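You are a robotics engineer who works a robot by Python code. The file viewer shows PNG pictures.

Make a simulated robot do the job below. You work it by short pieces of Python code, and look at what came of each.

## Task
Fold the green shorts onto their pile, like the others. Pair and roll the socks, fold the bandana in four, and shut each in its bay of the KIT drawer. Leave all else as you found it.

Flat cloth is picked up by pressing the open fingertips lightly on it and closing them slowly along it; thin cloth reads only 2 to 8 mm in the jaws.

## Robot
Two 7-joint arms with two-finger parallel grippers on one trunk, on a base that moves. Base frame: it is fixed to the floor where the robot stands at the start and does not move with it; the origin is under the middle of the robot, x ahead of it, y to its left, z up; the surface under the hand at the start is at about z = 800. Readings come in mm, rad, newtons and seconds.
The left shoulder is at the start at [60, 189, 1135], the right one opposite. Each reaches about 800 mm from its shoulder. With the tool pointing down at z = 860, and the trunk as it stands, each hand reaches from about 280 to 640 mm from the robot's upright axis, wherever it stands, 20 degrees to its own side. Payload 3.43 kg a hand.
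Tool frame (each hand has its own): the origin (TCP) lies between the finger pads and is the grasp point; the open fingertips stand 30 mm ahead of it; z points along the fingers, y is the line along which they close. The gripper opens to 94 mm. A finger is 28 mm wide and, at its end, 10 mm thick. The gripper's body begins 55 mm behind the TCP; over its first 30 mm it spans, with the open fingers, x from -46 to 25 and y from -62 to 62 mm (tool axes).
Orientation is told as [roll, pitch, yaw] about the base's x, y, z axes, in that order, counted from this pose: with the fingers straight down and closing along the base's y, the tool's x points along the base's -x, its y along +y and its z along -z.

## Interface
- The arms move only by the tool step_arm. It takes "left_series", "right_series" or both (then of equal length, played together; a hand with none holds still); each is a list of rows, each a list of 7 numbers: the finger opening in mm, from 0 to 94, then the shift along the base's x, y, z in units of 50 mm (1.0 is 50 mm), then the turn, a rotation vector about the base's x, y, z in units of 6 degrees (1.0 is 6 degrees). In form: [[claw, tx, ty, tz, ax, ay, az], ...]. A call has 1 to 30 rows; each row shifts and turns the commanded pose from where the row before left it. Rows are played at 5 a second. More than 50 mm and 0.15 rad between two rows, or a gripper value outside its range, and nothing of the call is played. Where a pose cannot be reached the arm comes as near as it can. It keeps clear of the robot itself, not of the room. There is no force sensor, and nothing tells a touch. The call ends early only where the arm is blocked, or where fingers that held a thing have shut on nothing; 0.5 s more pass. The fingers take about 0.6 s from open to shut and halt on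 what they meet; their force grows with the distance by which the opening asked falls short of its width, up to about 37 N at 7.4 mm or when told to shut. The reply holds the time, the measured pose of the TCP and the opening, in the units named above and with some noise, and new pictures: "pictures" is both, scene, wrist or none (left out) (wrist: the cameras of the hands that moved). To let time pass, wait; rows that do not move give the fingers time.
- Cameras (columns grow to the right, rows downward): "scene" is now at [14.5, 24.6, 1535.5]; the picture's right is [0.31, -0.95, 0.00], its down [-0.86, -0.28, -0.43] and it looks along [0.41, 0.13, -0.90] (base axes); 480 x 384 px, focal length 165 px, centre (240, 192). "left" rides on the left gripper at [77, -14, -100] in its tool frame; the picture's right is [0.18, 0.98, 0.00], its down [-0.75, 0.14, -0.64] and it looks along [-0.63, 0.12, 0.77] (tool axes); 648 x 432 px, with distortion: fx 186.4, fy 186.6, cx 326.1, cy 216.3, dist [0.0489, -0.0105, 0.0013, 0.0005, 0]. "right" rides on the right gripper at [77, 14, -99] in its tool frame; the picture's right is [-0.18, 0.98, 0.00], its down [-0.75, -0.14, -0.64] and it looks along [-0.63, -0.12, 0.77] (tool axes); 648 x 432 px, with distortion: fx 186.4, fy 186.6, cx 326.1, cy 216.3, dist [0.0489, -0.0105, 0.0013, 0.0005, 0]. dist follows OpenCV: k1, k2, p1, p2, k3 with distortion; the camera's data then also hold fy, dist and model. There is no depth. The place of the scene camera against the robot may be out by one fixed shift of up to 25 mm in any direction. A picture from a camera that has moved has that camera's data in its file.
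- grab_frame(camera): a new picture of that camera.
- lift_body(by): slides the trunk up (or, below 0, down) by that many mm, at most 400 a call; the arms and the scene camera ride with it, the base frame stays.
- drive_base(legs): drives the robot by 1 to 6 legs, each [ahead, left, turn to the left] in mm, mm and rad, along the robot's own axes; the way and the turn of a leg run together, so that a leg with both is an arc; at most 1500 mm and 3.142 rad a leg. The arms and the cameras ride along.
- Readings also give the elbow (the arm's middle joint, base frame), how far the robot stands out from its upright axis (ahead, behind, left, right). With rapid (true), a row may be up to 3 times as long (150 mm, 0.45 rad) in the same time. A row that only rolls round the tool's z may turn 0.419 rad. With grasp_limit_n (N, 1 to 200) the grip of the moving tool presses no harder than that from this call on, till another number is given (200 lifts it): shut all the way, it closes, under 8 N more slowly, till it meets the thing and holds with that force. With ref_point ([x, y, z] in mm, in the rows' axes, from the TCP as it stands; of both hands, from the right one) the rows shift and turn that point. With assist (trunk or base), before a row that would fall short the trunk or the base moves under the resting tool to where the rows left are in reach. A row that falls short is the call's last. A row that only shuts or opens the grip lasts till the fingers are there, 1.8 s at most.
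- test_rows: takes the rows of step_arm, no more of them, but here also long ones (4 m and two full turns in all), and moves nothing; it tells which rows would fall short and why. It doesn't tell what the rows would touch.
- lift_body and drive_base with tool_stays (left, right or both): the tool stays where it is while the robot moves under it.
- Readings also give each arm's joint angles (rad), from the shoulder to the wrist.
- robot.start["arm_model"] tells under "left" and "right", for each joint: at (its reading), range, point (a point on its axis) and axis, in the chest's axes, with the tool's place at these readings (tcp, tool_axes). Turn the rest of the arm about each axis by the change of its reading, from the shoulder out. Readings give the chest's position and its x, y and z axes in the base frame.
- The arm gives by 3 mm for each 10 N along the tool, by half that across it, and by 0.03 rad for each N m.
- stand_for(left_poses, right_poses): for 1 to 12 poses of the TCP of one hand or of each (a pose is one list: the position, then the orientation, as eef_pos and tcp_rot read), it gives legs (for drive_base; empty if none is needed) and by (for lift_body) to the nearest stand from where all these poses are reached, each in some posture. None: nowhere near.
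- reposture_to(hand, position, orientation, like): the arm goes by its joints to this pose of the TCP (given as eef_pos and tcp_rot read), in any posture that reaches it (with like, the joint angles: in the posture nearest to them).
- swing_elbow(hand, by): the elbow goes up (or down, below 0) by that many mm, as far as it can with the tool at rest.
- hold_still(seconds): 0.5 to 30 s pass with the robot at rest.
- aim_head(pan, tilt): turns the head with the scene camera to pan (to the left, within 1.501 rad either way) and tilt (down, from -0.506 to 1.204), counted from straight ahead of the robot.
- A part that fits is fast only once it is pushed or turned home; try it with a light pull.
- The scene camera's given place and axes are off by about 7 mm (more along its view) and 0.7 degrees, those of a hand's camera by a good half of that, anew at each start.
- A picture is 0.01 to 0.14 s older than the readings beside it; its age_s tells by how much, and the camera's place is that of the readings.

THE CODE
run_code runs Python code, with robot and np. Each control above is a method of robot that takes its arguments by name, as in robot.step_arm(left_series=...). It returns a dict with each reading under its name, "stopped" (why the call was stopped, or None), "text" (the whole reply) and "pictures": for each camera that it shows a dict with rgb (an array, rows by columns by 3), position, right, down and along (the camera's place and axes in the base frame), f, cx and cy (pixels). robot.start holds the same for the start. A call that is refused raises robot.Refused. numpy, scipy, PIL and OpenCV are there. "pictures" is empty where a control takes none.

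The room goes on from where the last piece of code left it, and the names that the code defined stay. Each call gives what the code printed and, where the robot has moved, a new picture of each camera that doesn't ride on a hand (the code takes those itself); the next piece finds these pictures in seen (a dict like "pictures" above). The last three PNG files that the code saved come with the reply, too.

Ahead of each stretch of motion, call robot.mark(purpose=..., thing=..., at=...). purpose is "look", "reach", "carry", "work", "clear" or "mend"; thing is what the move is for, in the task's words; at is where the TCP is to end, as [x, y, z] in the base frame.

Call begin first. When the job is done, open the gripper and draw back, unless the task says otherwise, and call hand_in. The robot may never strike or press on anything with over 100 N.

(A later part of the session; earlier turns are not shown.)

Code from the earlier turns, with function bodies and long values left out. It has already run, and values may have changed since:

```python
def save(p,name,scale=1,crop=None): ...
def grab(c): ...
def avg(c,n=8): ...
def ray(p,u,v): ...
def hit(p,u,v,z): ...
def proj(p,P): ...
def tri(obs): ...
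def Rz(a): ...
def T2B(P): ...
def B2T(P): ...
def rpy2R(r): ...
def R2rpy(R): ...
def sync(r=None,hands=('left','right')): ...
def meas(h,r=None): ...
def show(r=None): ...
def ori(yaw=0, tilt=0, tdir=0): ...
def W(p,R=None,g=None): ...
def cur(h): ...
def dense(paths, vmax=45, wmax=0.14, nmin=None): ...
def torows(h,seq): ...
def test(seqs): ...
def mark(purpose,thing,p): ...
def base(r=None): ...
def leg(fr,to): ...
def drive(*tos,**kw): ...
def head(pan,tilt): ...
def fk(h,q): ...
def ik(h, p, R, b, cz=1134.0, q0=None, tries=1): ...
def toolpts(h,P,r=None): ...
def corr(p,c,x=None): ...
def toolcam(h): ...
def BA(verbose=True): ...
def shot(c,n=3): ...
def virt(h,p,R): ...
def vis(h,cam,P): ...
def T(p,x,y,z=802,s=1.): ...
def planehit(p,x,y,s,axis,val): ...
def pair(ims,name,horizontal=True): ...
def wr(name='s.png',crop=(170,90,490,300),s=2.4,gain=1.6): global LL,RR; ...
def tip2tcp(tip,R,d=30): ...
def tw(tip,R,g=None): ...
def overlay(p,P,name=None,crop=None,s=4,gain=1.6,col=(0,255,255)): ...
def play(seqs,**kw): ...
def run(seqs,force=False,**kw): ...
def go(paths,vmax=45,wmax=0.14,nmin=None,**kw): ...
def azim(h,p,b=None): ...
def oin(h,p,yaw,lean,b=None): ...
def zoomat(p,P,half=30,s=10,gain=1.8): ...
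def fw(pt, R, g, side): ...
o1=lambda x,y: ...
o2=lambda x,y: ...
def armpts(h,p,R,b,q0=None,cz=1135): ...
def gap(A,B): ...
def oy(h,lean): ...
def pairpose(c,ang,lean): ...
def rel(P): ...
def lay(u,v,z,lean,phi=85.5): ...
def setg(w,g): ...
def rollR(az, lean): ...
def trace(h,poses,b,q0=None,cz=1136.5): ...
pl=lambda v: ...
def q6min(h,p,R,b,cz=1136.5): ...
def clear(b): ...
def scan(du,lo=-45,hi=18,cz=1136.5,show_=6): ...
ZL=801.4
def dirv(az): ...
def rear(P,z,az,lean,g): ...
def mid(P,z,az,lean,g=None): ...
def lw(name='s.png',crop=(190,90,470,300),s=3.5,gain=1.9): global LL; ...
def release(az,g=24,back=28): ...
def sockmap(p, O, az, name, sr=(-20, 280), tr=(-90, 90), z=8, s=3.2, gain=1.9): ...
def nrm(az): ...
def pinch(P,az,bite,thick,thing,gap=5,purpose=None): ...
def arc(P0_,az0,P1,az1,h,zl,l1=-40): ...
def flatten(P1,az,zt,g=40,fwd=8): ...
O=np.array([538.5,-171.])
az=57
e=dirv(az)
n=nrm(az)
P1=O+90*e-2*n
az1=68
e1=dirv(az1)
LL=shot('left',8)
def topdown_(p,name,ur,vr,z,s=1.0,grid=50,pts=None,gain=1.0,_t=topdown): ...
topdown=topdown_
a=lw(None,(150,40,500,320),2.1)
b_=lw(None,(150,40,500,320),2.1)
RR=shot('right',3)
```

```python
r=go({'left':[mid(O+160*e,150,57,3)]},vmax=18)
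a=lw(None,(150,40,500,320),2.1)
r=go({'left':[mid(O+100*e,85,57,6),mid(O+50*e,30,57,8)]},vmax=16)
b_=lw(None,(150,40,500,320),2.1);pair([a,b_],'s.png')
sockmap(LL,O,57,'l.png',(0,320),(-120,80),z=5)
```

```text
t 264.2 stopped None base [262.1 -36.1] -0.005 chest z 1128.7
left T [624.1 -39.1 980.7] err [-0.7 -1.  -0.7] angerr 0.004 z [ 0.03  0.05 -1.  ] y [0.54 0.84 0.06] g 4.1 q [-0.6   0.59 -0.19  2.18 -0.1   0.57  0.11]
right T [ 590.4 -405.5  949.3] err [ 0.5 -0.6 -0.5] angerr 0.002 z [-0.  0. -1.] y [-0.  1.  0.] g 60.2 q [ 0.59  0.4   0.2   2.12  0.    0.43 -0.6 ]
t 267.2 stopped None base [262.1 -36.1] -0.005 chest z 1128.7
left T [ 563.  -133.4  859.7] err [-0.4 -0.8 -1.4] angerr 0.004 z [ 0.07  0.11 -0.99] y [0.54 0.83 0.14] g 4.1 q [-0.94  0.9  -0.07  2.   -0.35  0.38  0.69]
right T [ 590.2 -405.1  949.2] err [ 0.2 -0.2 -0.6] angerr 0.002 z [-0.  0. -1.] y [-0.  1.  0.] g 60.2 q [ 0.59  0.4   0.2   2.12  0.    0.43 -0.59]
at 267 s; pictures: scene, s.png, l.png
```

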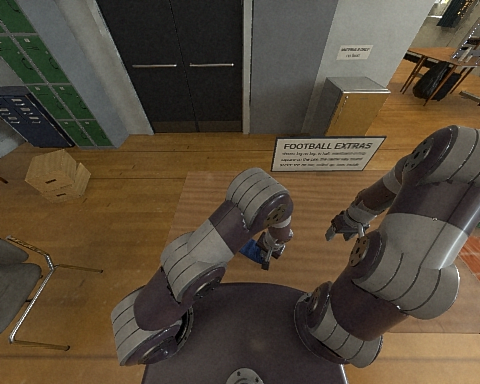

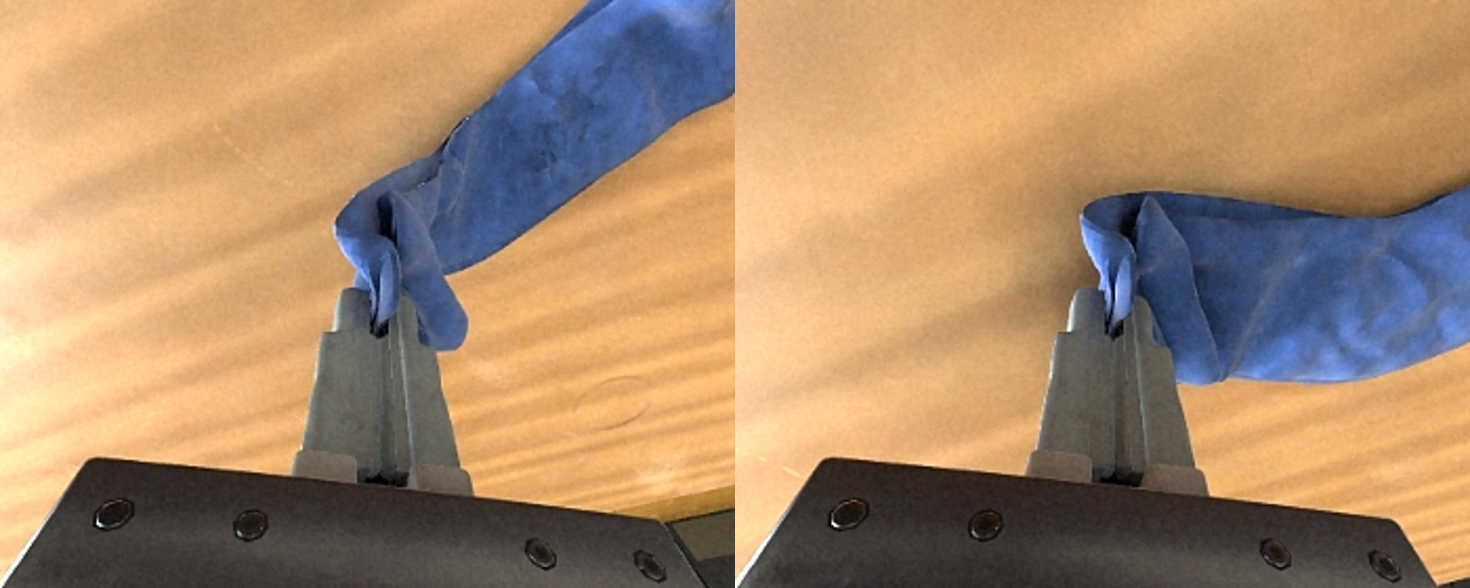

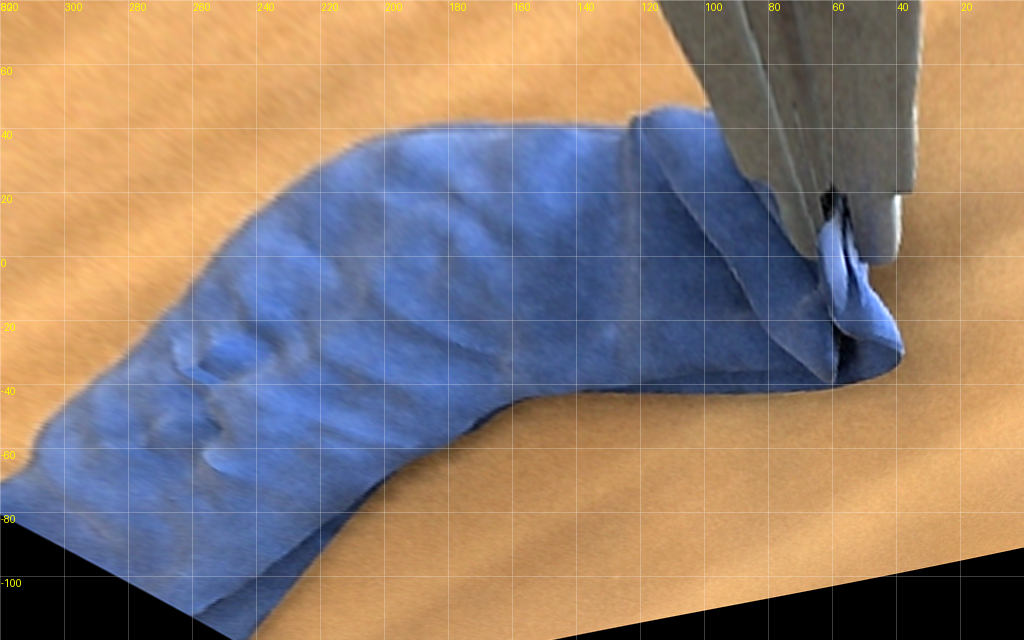

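```python
import inspect
print(O,e,n,az)
print(cur('left'))
```

```text
[ 538.5 -171. ] [0.54463904 0.83867057] [ 0.83867057 -0.54463904] 57
(array([ 563.45797865, -132.56808311,  861.10804206]), array([[-8.38670568e-01,  5.39338645e-01,  7.57991034e-02],
       [ 5.44639035e-01,  8.30508684e-01,  1.16720384e-01],
       [ 1.83064492e-17,  1.39173101e-01, -9.90268069e-01]]), 0.0)
at 267 s; pictures: none, as the robot has not moved
```

```python
S=shot('scene',4)
topdown(S,'a.png',(300,800),(-300,330),ZL+5,2.0,50,gain=1.3)
lw('b.png',(130,60,560,380),2.4)
sockmap(LL,O,az,'c.png',(-20,300),(-130,90))
```

```text
at 267 s; pictures: a.png, b.png, c.png
```

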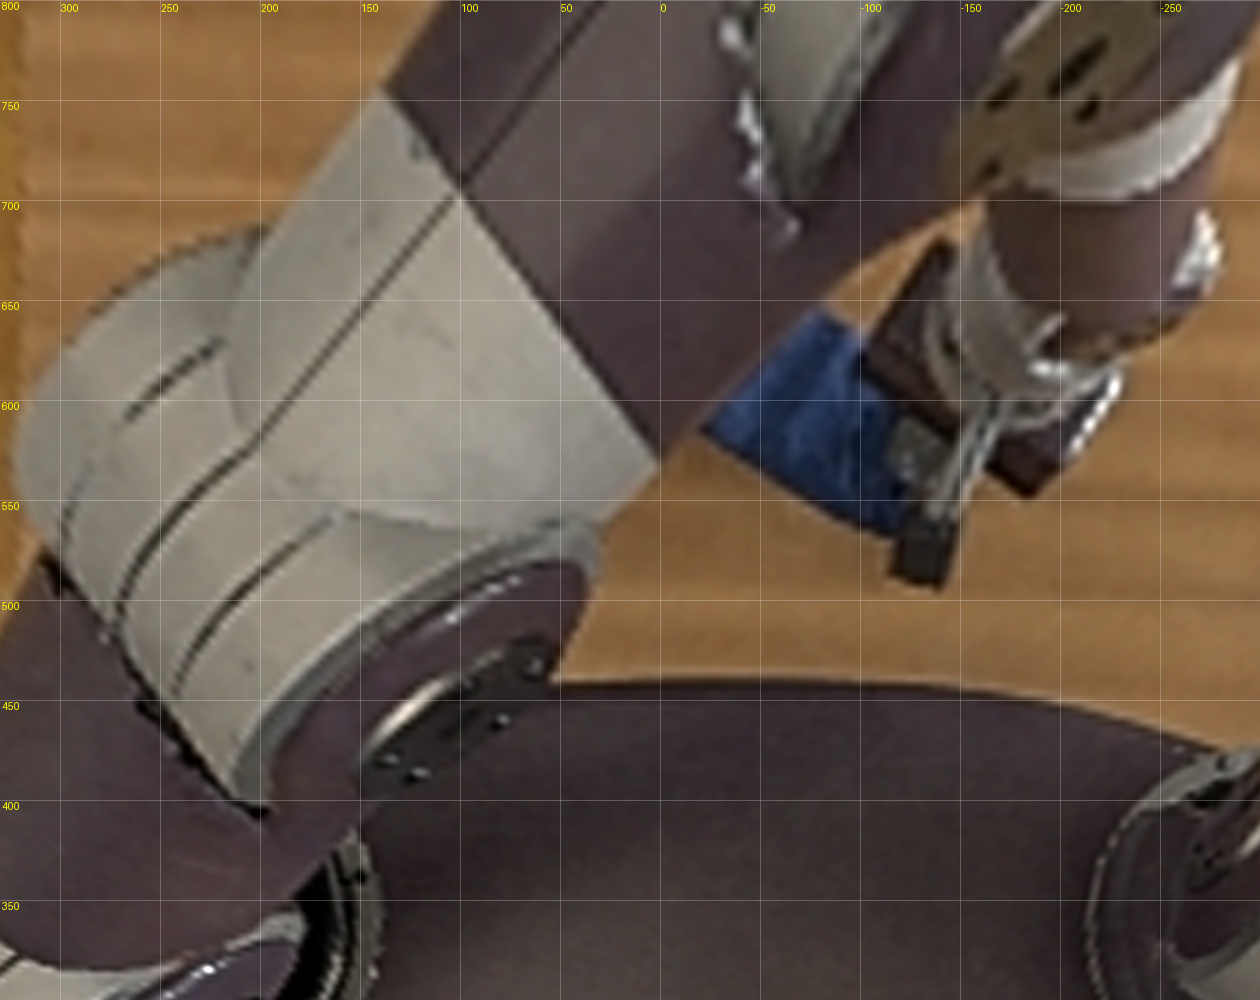

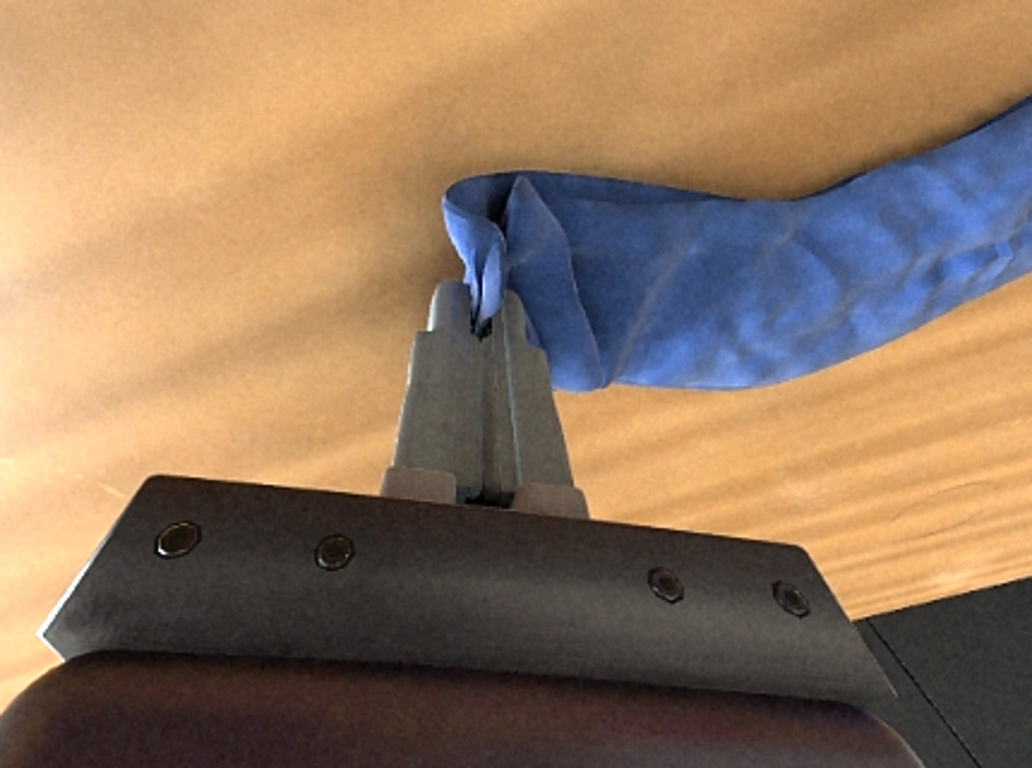

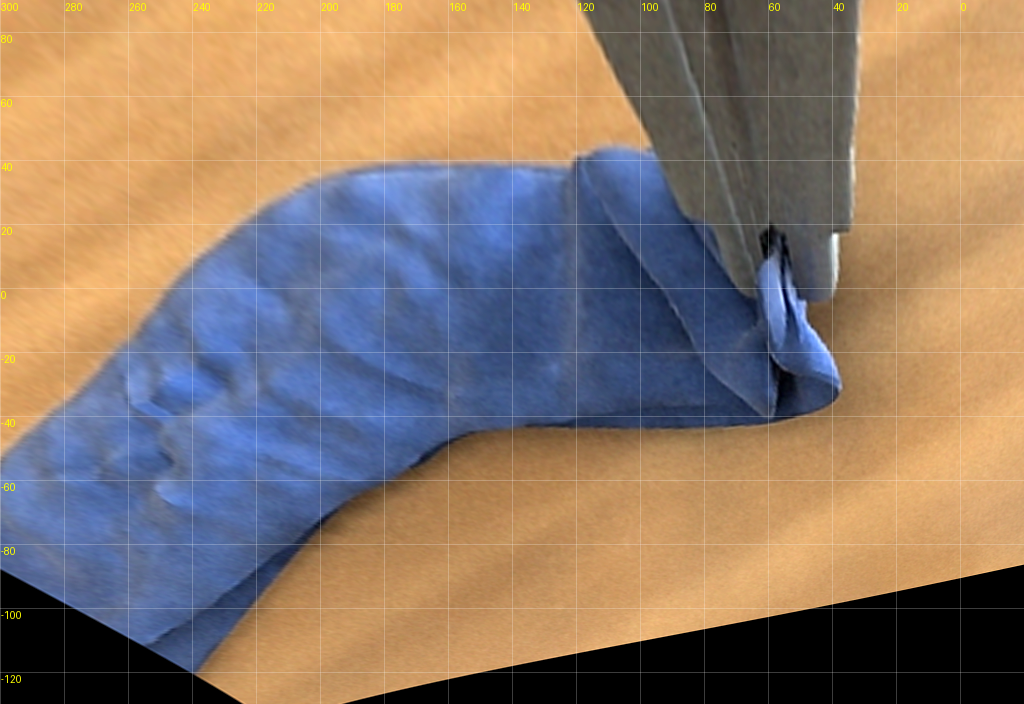

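```python
P1=O+e*126+n*(-2)
mark('work','blue socks',[*P1,845])
wp=[mid(O+e*60,46,az,2),mid(O+e*82,52,az,-10),mid(O+e*106,40,az,-26),mid(P1,17,az,-38)]
r=go({'left':wp},vmax=22,wmax=0.12)
lw('b.png',(130,60,560,380),2.4)
sockmap(LL,O,az,'c.png',(-20,300),(-130,90))
```

```text
t 269.3 stopped None base [262.1 -36.1] -0.005 chest z 1133.3
left T [614.3 -48.9 841.3] err [-1.2 -0.1 -0.7] angerr 0.004 z [-0.34 -0.51 -0.79] y [ 0.43  0.66 -0.61] g 4.1 q [-0.26  1.04 -0.    1.93  1.06  0.73 -1.32]
right T [ 590.  -404.9  949.3] err [ 0.1 -0.  -0.5] angerr 0.002 z [-0.  0. -1.] y [-0.  1.  0.] g 60.2 q [ 0.59  0.35  0.3   2.06  0.    0.43 -0.6 ]
at 269 s; pictures: scene, b.png, c.png
```

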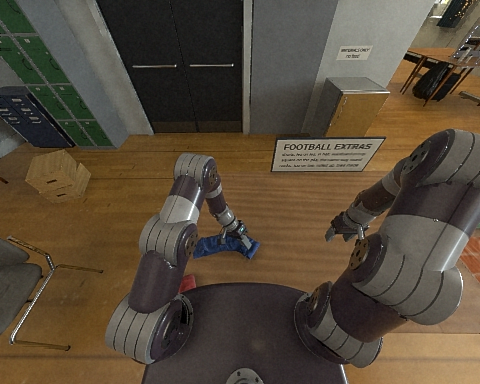

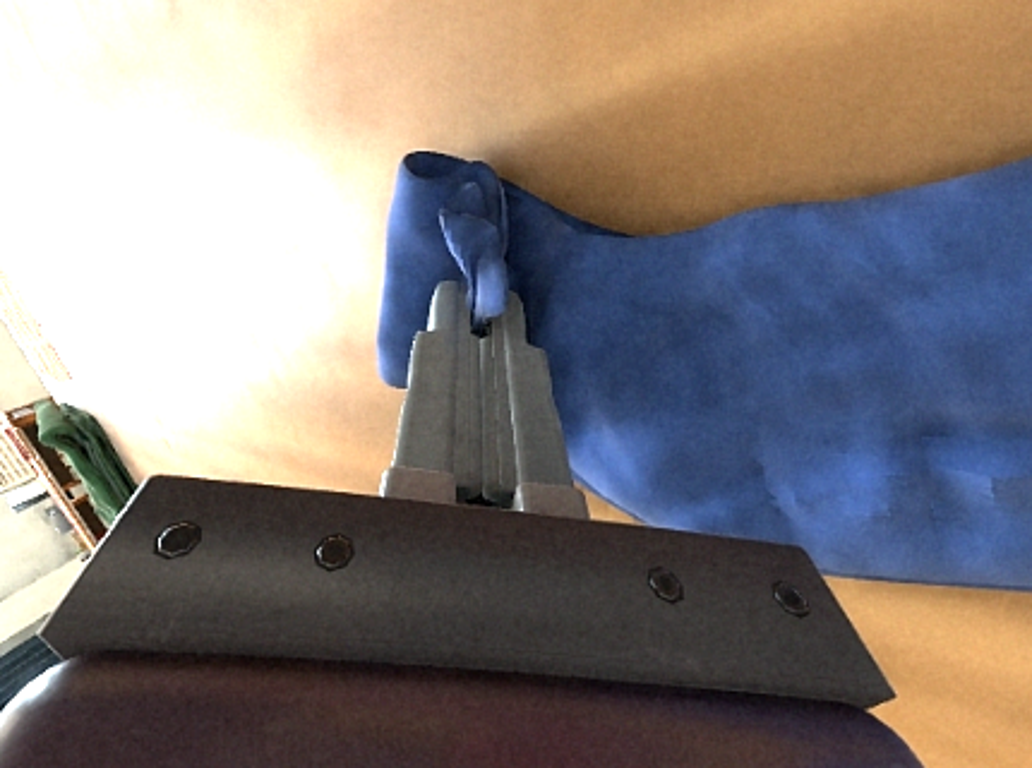

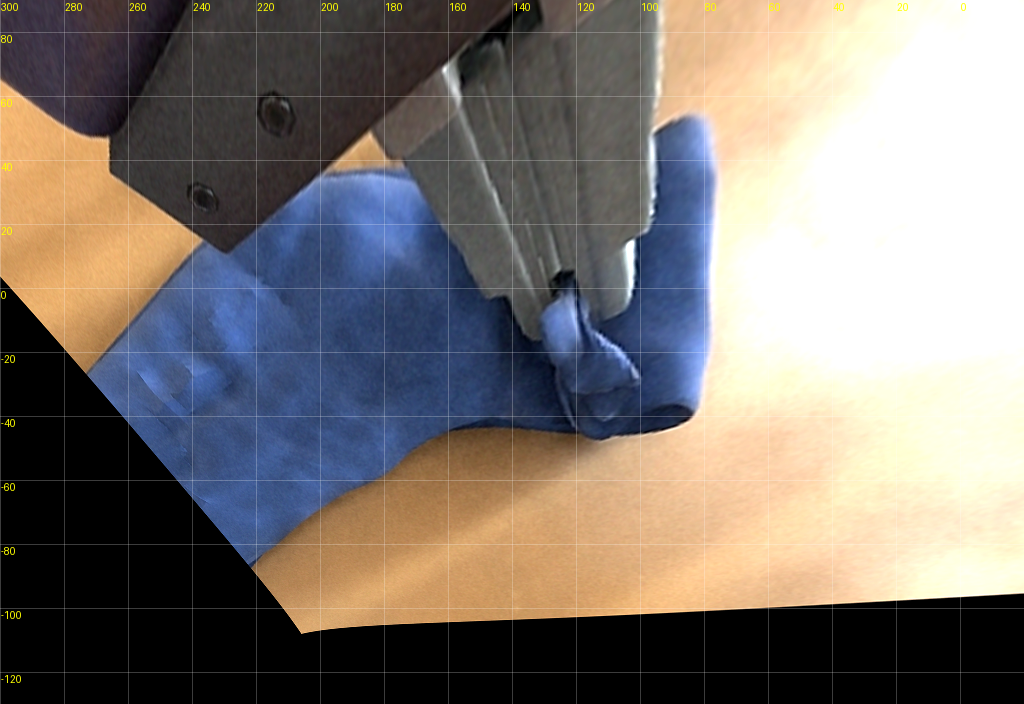

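```python
mark('clear','blue socks',[*(O+e*100),880])
wp=release(az,20,28)
wp.append(mid(O+e*128,50,az,-16,34))
wp.append(rear(O+e*78,44,az,8,42))
r=go({'left':wp},vmax=[10,14,22,25],wmax=0.13,nmin=[3,2,1,1])
lw('b.png',(130,60,560,380),2.4,1.4)
sockmap(LL,O,az,'c.png',(20,300),(-130,90),gain=1.6)
```

```text
t 272.5 stopped None base [262.1 -36.1] -0.005 chest z 1133.4
left T [589.4 -92.4 877.3] err [-0.6 -0.8 -0.7] angerr 0.005 z [ 0.07  0.12 -0.99] y [0.54 0.83 0.14] g 41.6 q [-0.82  0.86 -0.1   2.09 -0.39  0.36  0.61]
right T [ 590.2 -405.   949.3] err [ 0.3 -0.1 -0.5] angerr 0.002 z [-0.  0. -1.] y [-0.  1.  0.] g 60.2 q [ 0.59  0.35  0.3   2.06  0.    0.43 -0.59]
at 273 s; pictures: scene, b.png, c.png
```

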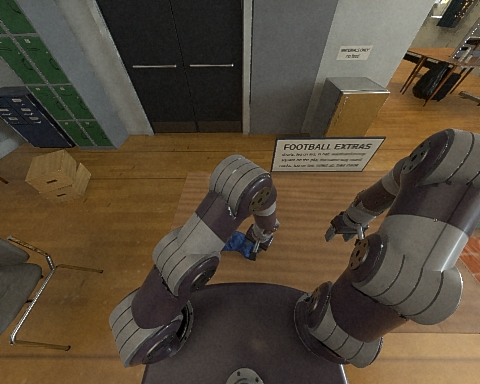

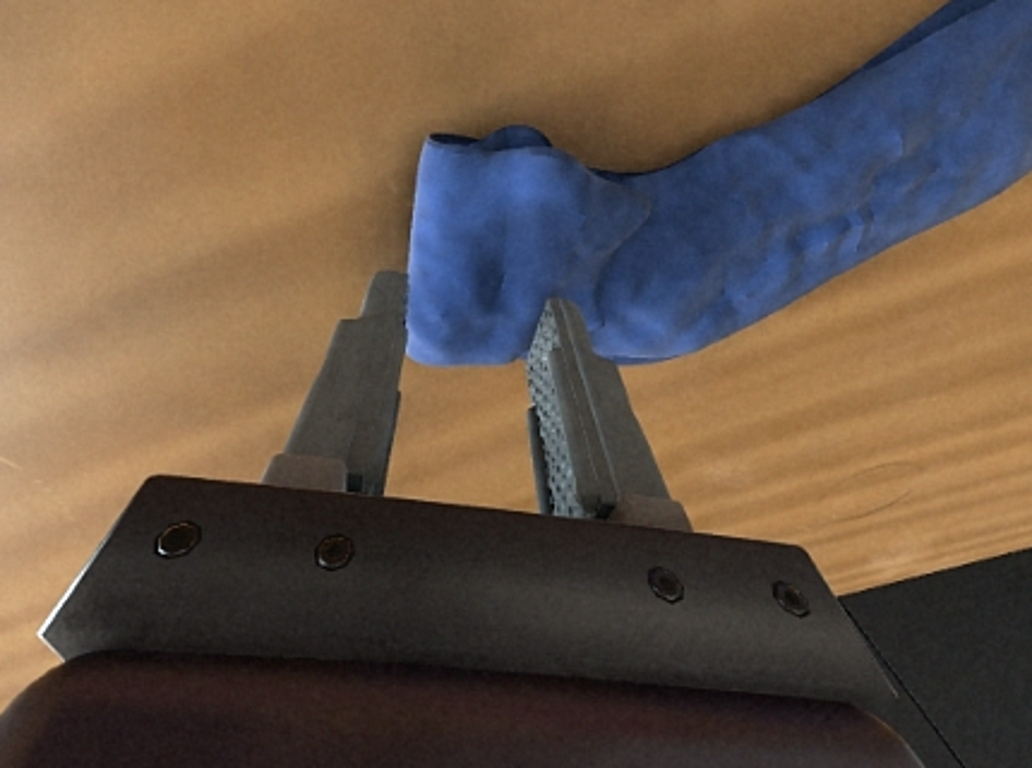

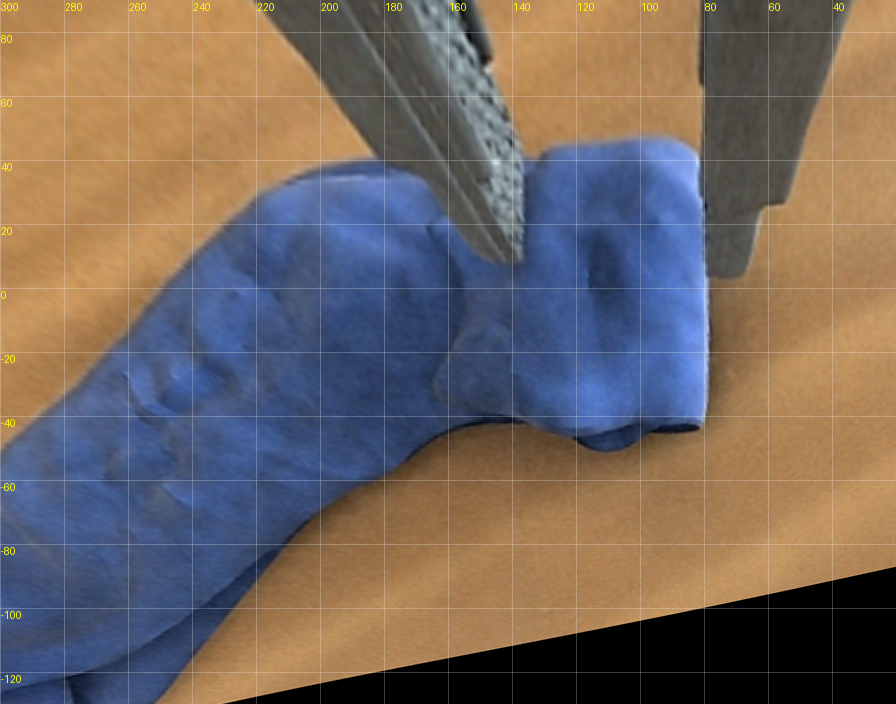

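```python
P=O+e*80+n*1
tip,l2=pinch(P,az,32,8,'blue socks')
print('tip',tip,(tip[:2]-O)@e,(tip[:2]-O)@n)
lw('b.png',(190,90,470,300),3.0,1.6)
```

```text
t 274.1 stopped None base [262.  -36.1] -0.005 chest z 1133.6
left T [585.9 -99.9 836.9] err [-0.6 -1.   1.7] angerr 0.004 z [ 0.11  0.18 -0.98] y [0.53 0.82 0.22] g 36.5 q [-0.88  0.97 -0.06  1.99 -0.61  0.37  0.89]
right T [ 589.7 -405.   949.5] err [-0.3 -0.1 -0.3] angerr 0.001 z [-0.  0. -1.] y [-0.  1.  0.] g 60.2 q [ 0.59  0.35  0.3   2.06  0.    0.43 -0.59]
t 280.8 stopped None base [262.1 -36.1] -0.005 chest z 1133.5
left T [590.6 -93.2 836.7] err [-0.9 -2.   2.2] angerr 0.002 z [ 0.14  0.21 -0.97] y [0.53 0.81 0.25] g 7.8 q [-0.87  0.97 -0.04  1.99 -0.69  0.39  0.96]
right T [ 589.4 -405.3  949.6] err [-0.5 -0.4 -0.2] angerr 0.001 z [-0.  0. -1.] y [-0.  1.  0.] g 60.2 q [ 0.59  0.35  0.3   2.06  0.    0.43 -0.59]
tip [595.580191   -84.94029221 805.44920765] 103.26384415365071 1.0000000000000617
at 281 s; pictures: scene, b.png
```

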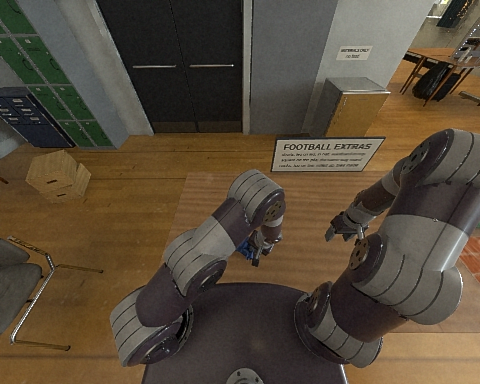

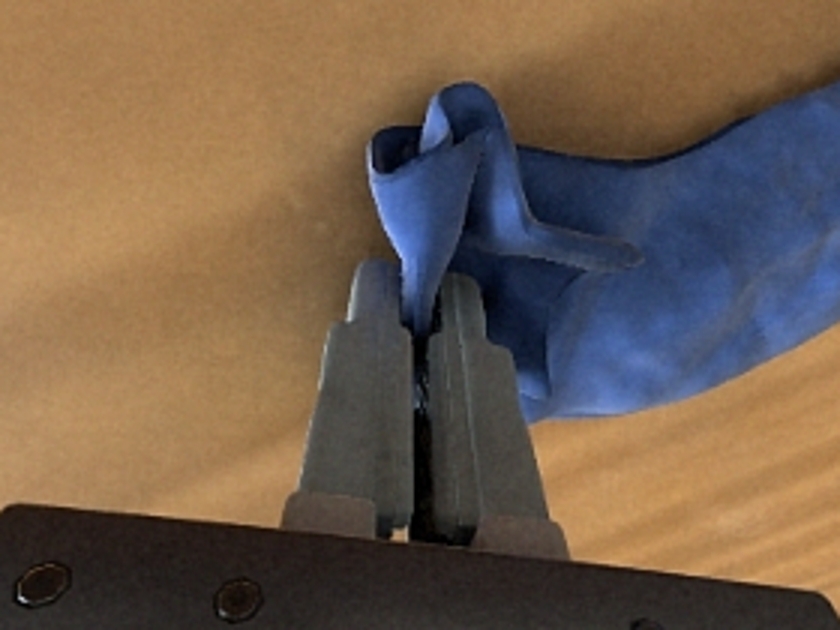

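```python
az1=87;P1=O+e*215+n*(-29)
mark('work','blue socks',[*P1,850])
wp=arc(tip[:2],az,P1,az1,50,22,-38)
r=go({'left':wp},vmax=22,wmax=0.12)
lw('b.png',(130,60,560,380),2.4,1.5)
O1=O+e*163+n*(-2)
sockmap(LL,O1,az1,'c.png',(-60,240),(-110,90),gain=1.6)
```

```text
t 283.6 stopped None base [262.1 -36.1] -0.005 chest z 1136.1
left T [631.5  43.5 846.3] err [-0.8 -0.  -0.7] angerr 0.003 z [-0.03 -0.61 -0.79] y [ 0.04  0.79 -0.61] g 7.3 q [ 0.06  0.89  0.2   2.05  1.46  0.66 -1.57]
right T [ 590.  -405.   949.6] err [ 0.1 -0.1 -0.2] angerr 0.002 z [-0.  0. -1.] y [-0.  1.  0.] g 60.2 q [ 0.59  0.32  0.37  2.02  0.    0.43 -0.6 ]
at 285 s; pictures: scene, b.png, c.png
```

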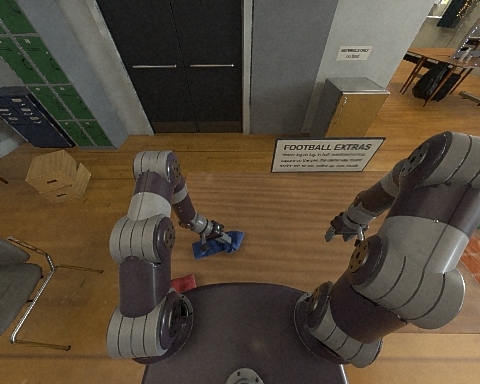

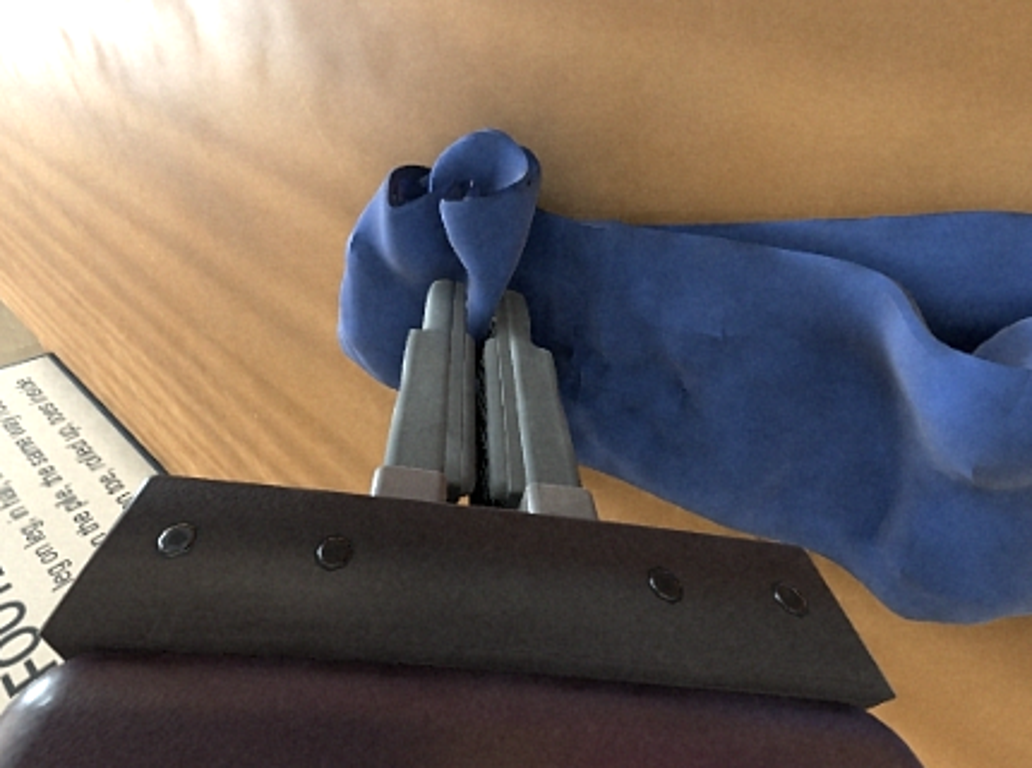

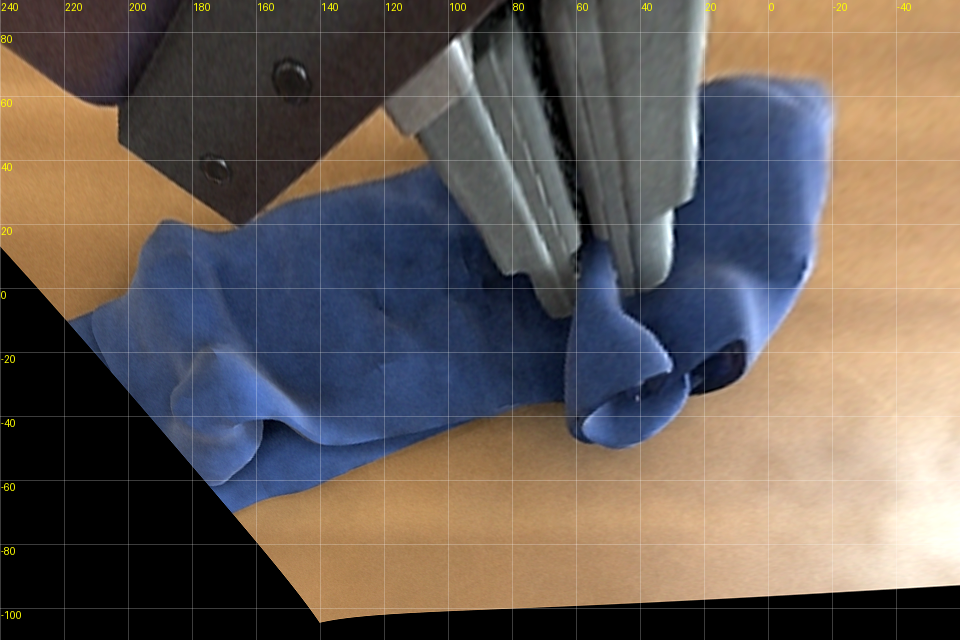

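```python
e1=dirv(az1);n1=nrm(az1)
mark('clear','blue socks',[*(O1+e1*15),885])
wp=flatten(P1,az1,13)+[rear(P1+8*e1,16,az1,-6,54),rear(P1+8*e1,42,az1,-4,54),rear(O1-e1*6+n1*6,52,az1,10,44)]
r=go({'left':wp},vmax=[8,8,10,16,25],wmax=0.12,nmin=[2,3,2,2,2])
lw('b.png',(130,60,560,380),2.4,1.5)
sockmap(LL,O1,az1,'c.png',(-60,240),(-110,90),gain=1.6)
```

```text
t 288.7 stopped None base [262.1 -36.1] -0.005 chest z 1136.2
left T [631.6 -24.4 885.4] err [-0.6 -1.3 -1.4] angerr 0.002 z [ 0.01  0.17 -0.98] y [0.05 0.98 0.18] g 43.5 q [-0.6   0.93 -0.25  2.14 -0.36  0.44  0.88]
right T [ 590.3 -405.2  949.2] err [ 0.4 -0.3 -0.6] angerr 0.002 z [-0.  0. -1.] y [-0.  1.  0.] g 60.2 q [ 0.59  0.32  0.37  2.02  0.    0.43 -0.6 ]
at 289 s; pictures: scene, b.png, c.png
```

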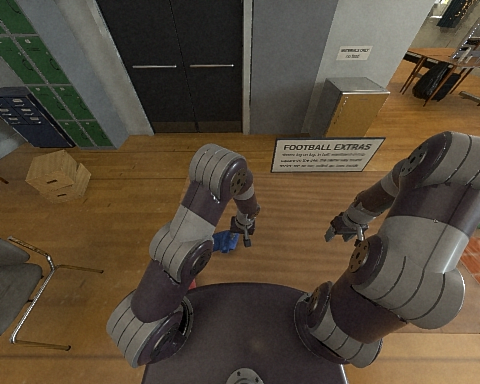

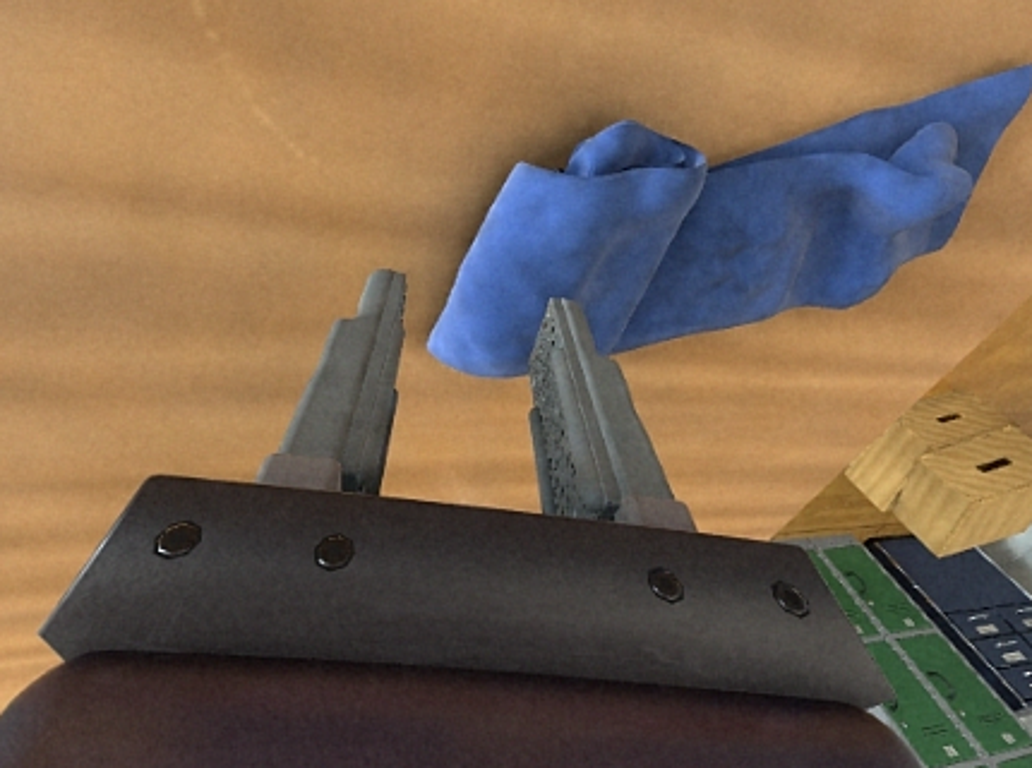

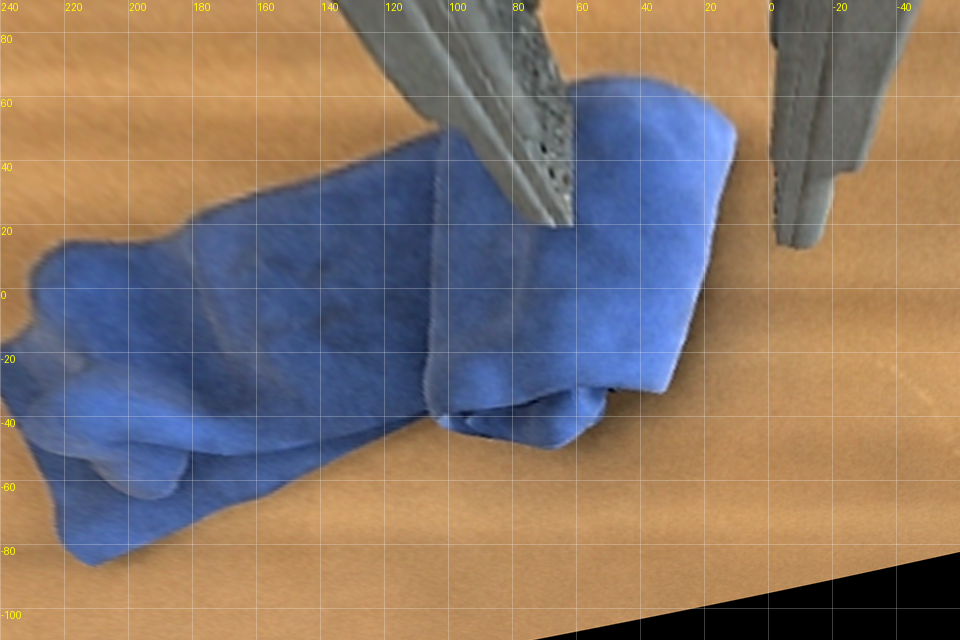

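```python
P=O1+e1*20+n1*7
tip,l2=pinch(P,80,34,11,'blue socks')
print('tip',tip,(tip[:2]-O1)@e1,(tip[:2]-O1)@n1)
lw('b.png',(190,90,470,300),3.0,1.6)
az2=117;P2=O1+e1*179+n1*(-18)
wp=arc(tip[:2],80,P2,az2,56,27,-38)
print(test(dense({'left':wp+flatten(P2,az2,18)},22,.12,None)))
```

```text
t 290.1 stopped None base [262.1 -36.1] -0.005 chest z 1136.5
left T [633.9  -9.8 838.5] err [-0.6 -1.4  2.3] angerr 0.006 z [ 0.05  0.27 -0.96] y [0.16 0.95 0.28] g 39.2 q [-0.62  1.06 -0.2   2.08 -0.66  0.42  1.09]
right T [ 589.5 -405.2  949.5] err [-0.5 -0.4 -0.3] angerr 0.001 z [-0.  0. -1.] y [-0.  1.  0.] g 60.2 q [ 0.59  0.32  0.37  2.02  0.    0.43 -0.6 ]
t 297.0 stopped None base [262.1 -36.1] -0.005 chest z 1136.1
left T [635.7  -2.1 838.8] err [-0.4 -2.2  2.8] angerr 0.009 z [ 0.05  0.32 -0.95] y [0.17 0.93 0.32] g 8.4 q [-0.62  1.06 -0.2   2.07 -0.71  0.46  1.12]
right T [ 589.9 -405.5  949.3] err [-0.  -0.6 -0.5] angerr 0.002 z [-0.  0. -1.] y [-0.  1.  0.] g 60.2 q [ 0.59  0.32  0.37  2.02  0.    0.43 -0.59]
tip [637.70606825   9.48162179 807.55553828] 43.26418163016265 9.856482326225128
every row is in reach
at 297 s; pictures: scene, b.png
```

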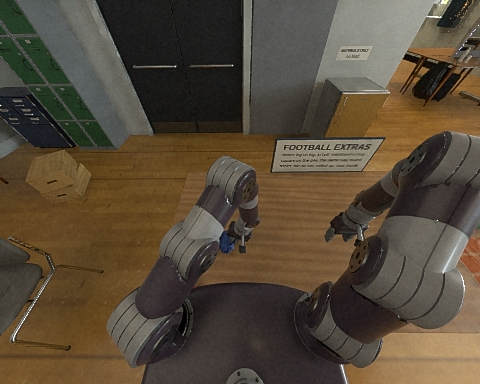

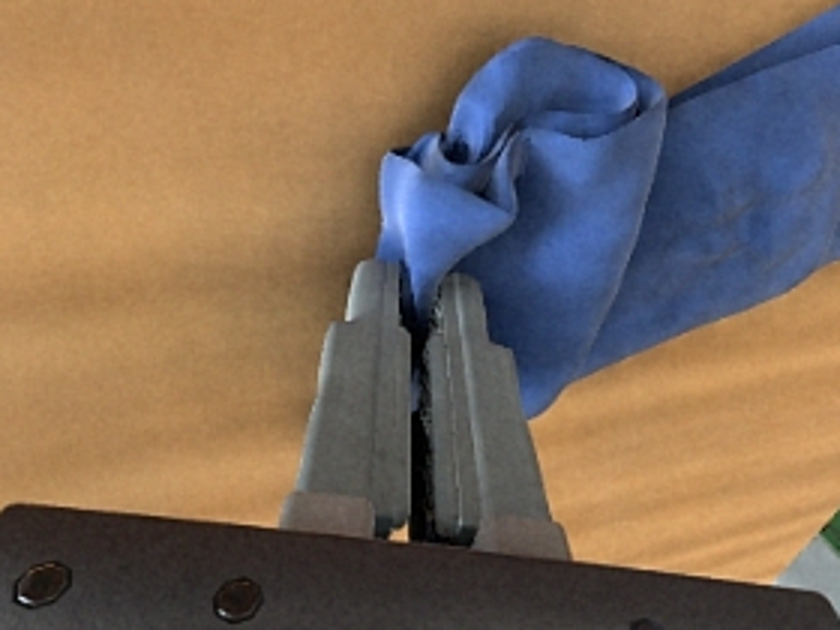

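```python
mark('work','blue socks',[*P2,852])
r=go({'left':wp},vmax=22,wmax=0.12)
lw('b.png',(130,60,560,380),2.4,1.5)
O2=O1+e1*113+n1*3;azl=108
sockmap(LL,O2,azl,'c.png',(-60,200),(-100,90),gain=1.6)
```

```text
t 300.0 stopped None base [262.1 -36.1] -0.005 chest z 1140.1
left T [607.7 162.  850.6] err [-0.9 -0.9 -1.4] angerr 0.003 z [ 0.28 -0.55 -0.79] y [-0.36  0.7  -0.62] g 7.3 q [ 0.5   0.78  0.38  2.16  1.77  0.68 -1.86]
right T [ 590.4 -404.6  949.3] err [ 0.4  0.3 -0.5] angerr 0.002 z [-0.  0. -1.] y [-0.  1.  0.] g 60.2 q [ 0.59  0.33  0.38  2.02  0.    0.42 -0.6 ]
at 300 s; pictures: scene, b.png, c.png
```

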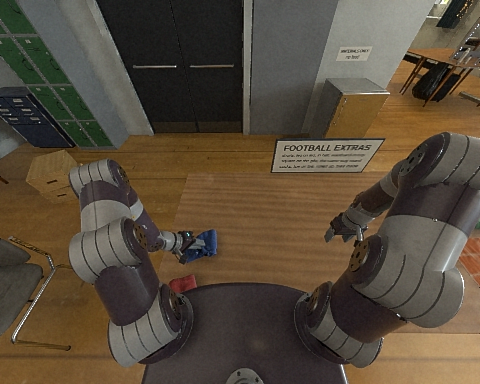

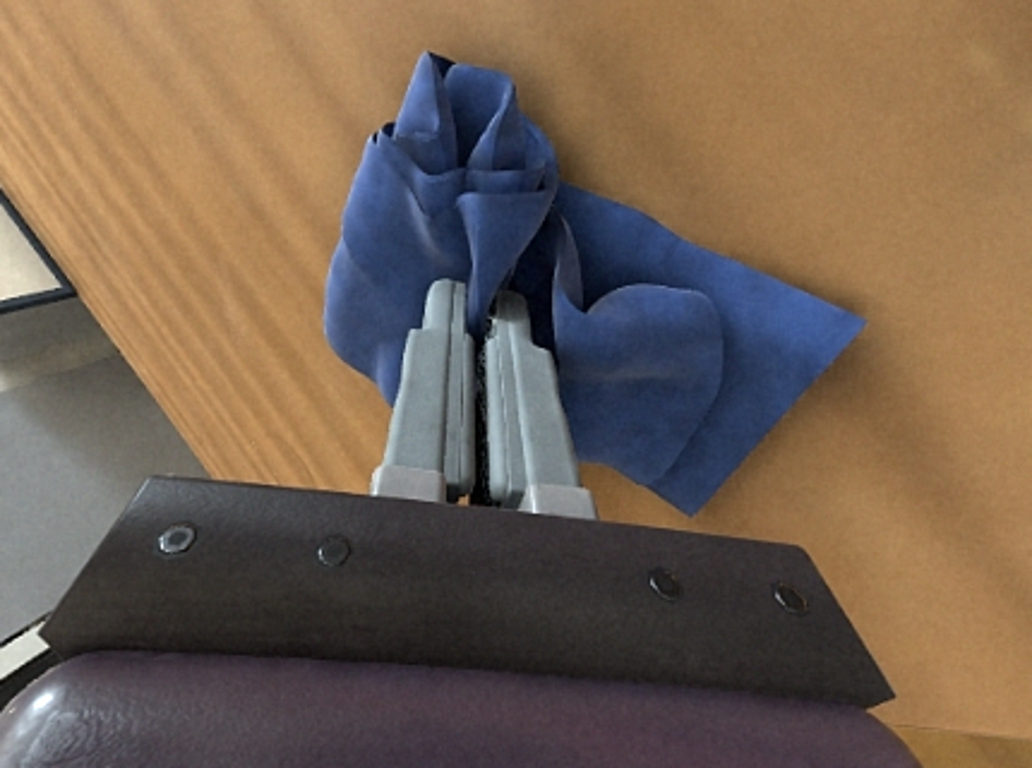

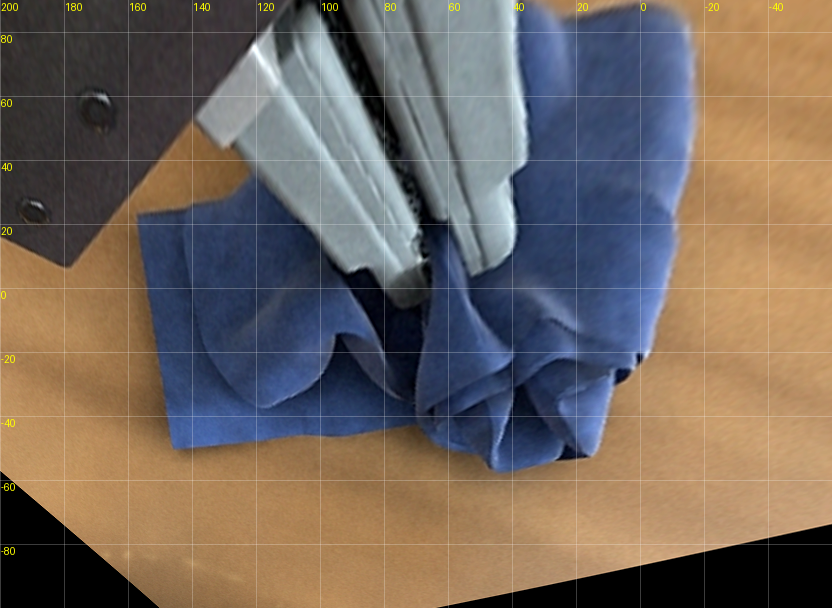

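```python
e2=dirv(az2);n2=nrm(az2);el=dirv(azl);nl=nrm(azl)
mark('clear','blue socks',[*(O2+el*20),890])
wp=flatten(P2,az2,19)+[rear(P2+8*e2,22,az2,-6,54),rear(P2+8*e2,50,az2,-4,54),rear(O2+el*0+nl*10,58,azl-3,10,46)]
r=go({'left':wp},vmax=[8,8,10,16,25],wmax=0.12,nmin=[2,3,2,2,2])
lw('b.png',(130,60,560,380),2.4,1.5)
sockmap(LL,O2,azl,'c.png',(-60,220),(-100,100),z=10,gain=1.6)
```

```text
t 305.0 stopped None base [262.  -36.1] -0.005 chest z 1136.3
left T [638.6  98.7 890.7] err [-0.9 -0.7 -2.2] angerr 0.005 z [-0.04  0.17 -0.98] y [-0.26  0.95  0.18] g 45.1 q [-0.26  0.76 -0.04  2.19 -0.46  0.35  0.97]
right T [ 590.3 -405.   949.2] err [ 0.4 -0.2 -0.6] angerr 0.002 z [-0.  0. -1.] y [-0.  1.  0.] g 60.2 q [ 0.59  0.32  0.37  2.02  0.    0.43 -0.6 ]
at 305 s; pictures: scene, b.png, c.png
```

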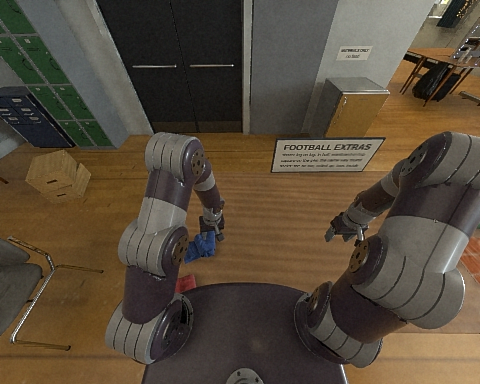

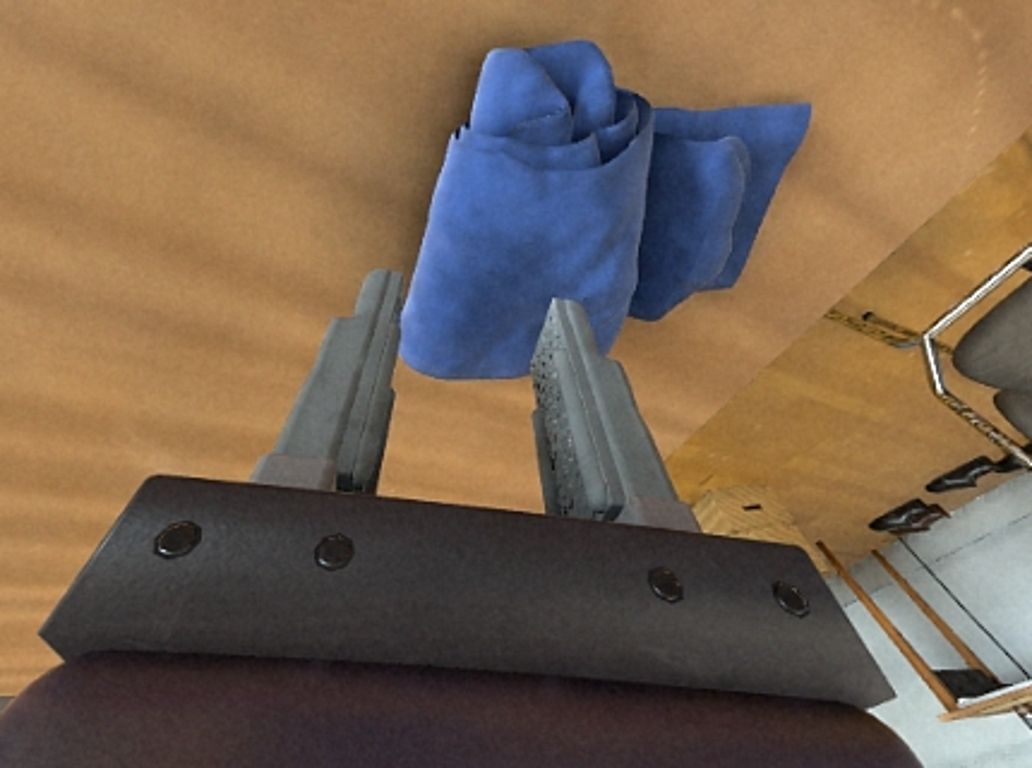

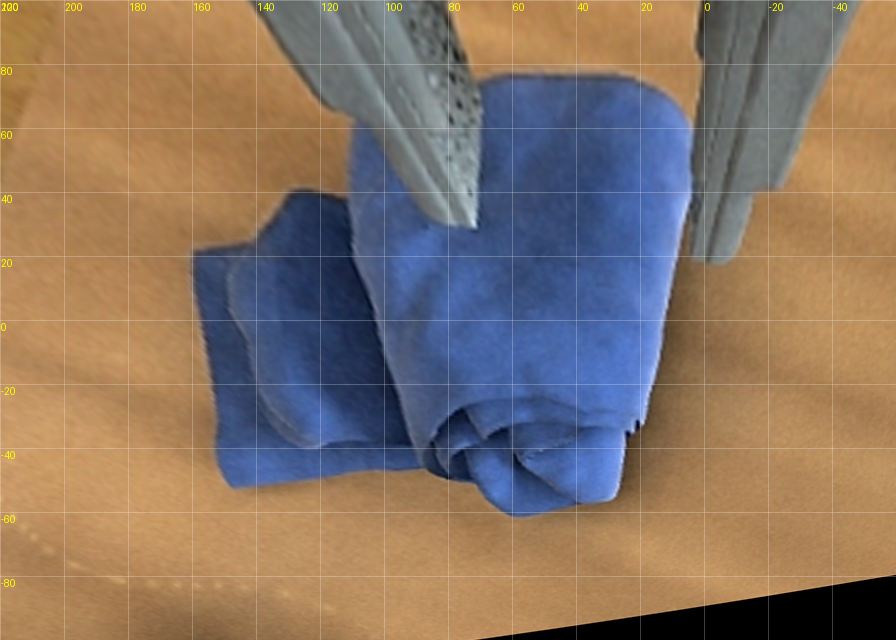

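```python
P=O2+el*11+nl*10
tip,l2=pinch(P,102,38,15,'blue socks')
print('tip',tip,(tip[:2]-O2)@el,(tip[:2]-O2)@nl)
lw('b.png',(190,70,470,300),3.0,1.6)
az3=122;P3=O2+el*172+nl*0
wp=arc(tip[:2],102,P3,az3,60,31,-38)
print(P3,test(dense({'left':wp+flatten(P3,az3,22)},22,.12,None)))
```

```text
t 306.6 stopped None base [262.  -36.1] -0.005 chest z 1136.7
left T [638.7  96.5 840. ] err [-1.  -1.1  2.5] angerr 0.003 z [-0.07  0.34 -0.94] y [-0.2   0.92  0.35] g 41.3 q [-0.36  0.93  0.03  2.03 -0.73  0.46  1.28]
right T [ 589.5 -405.5  949.3] err [-0.4 -0.6 -0.5] angerr 0.001 z [-0.  0. -1.] y [-0.  1.  0.] g 60.2 q [ 0.59  0.32  0.37  2.02  0.    0.43 -0.6 ]
t 308.8 stopped None base [262.2 -36. ] -0.005 chest z 1136.2
left T [637.8 103.6 840.9] err [-0.2 -1.9  3.3] angerr 0.008 z [-0.08  0.38 -0.92] y [-0.19  0.9   0.39] g 8.6 q [-0.36  0.94  0.03  2.02 -0.75  0.49  1.29]
right T [ 589.8 -405.7  949.3] err [-0.1 -0.8 -0.5] angerr 0.001 z [-0.  0. -1.] y [-0.  1.  0.] g 60.2 q [ 0.59  0.32  0.37  2.02  0.    0.43 -0.6 ]
tip [635.61101502 116.59816546 809.88668066] 34.96015534386232 12.51831380426352
[581.3577502  243.06243101] every row is in reach
at 309 s; pictures: scene, b.png
```

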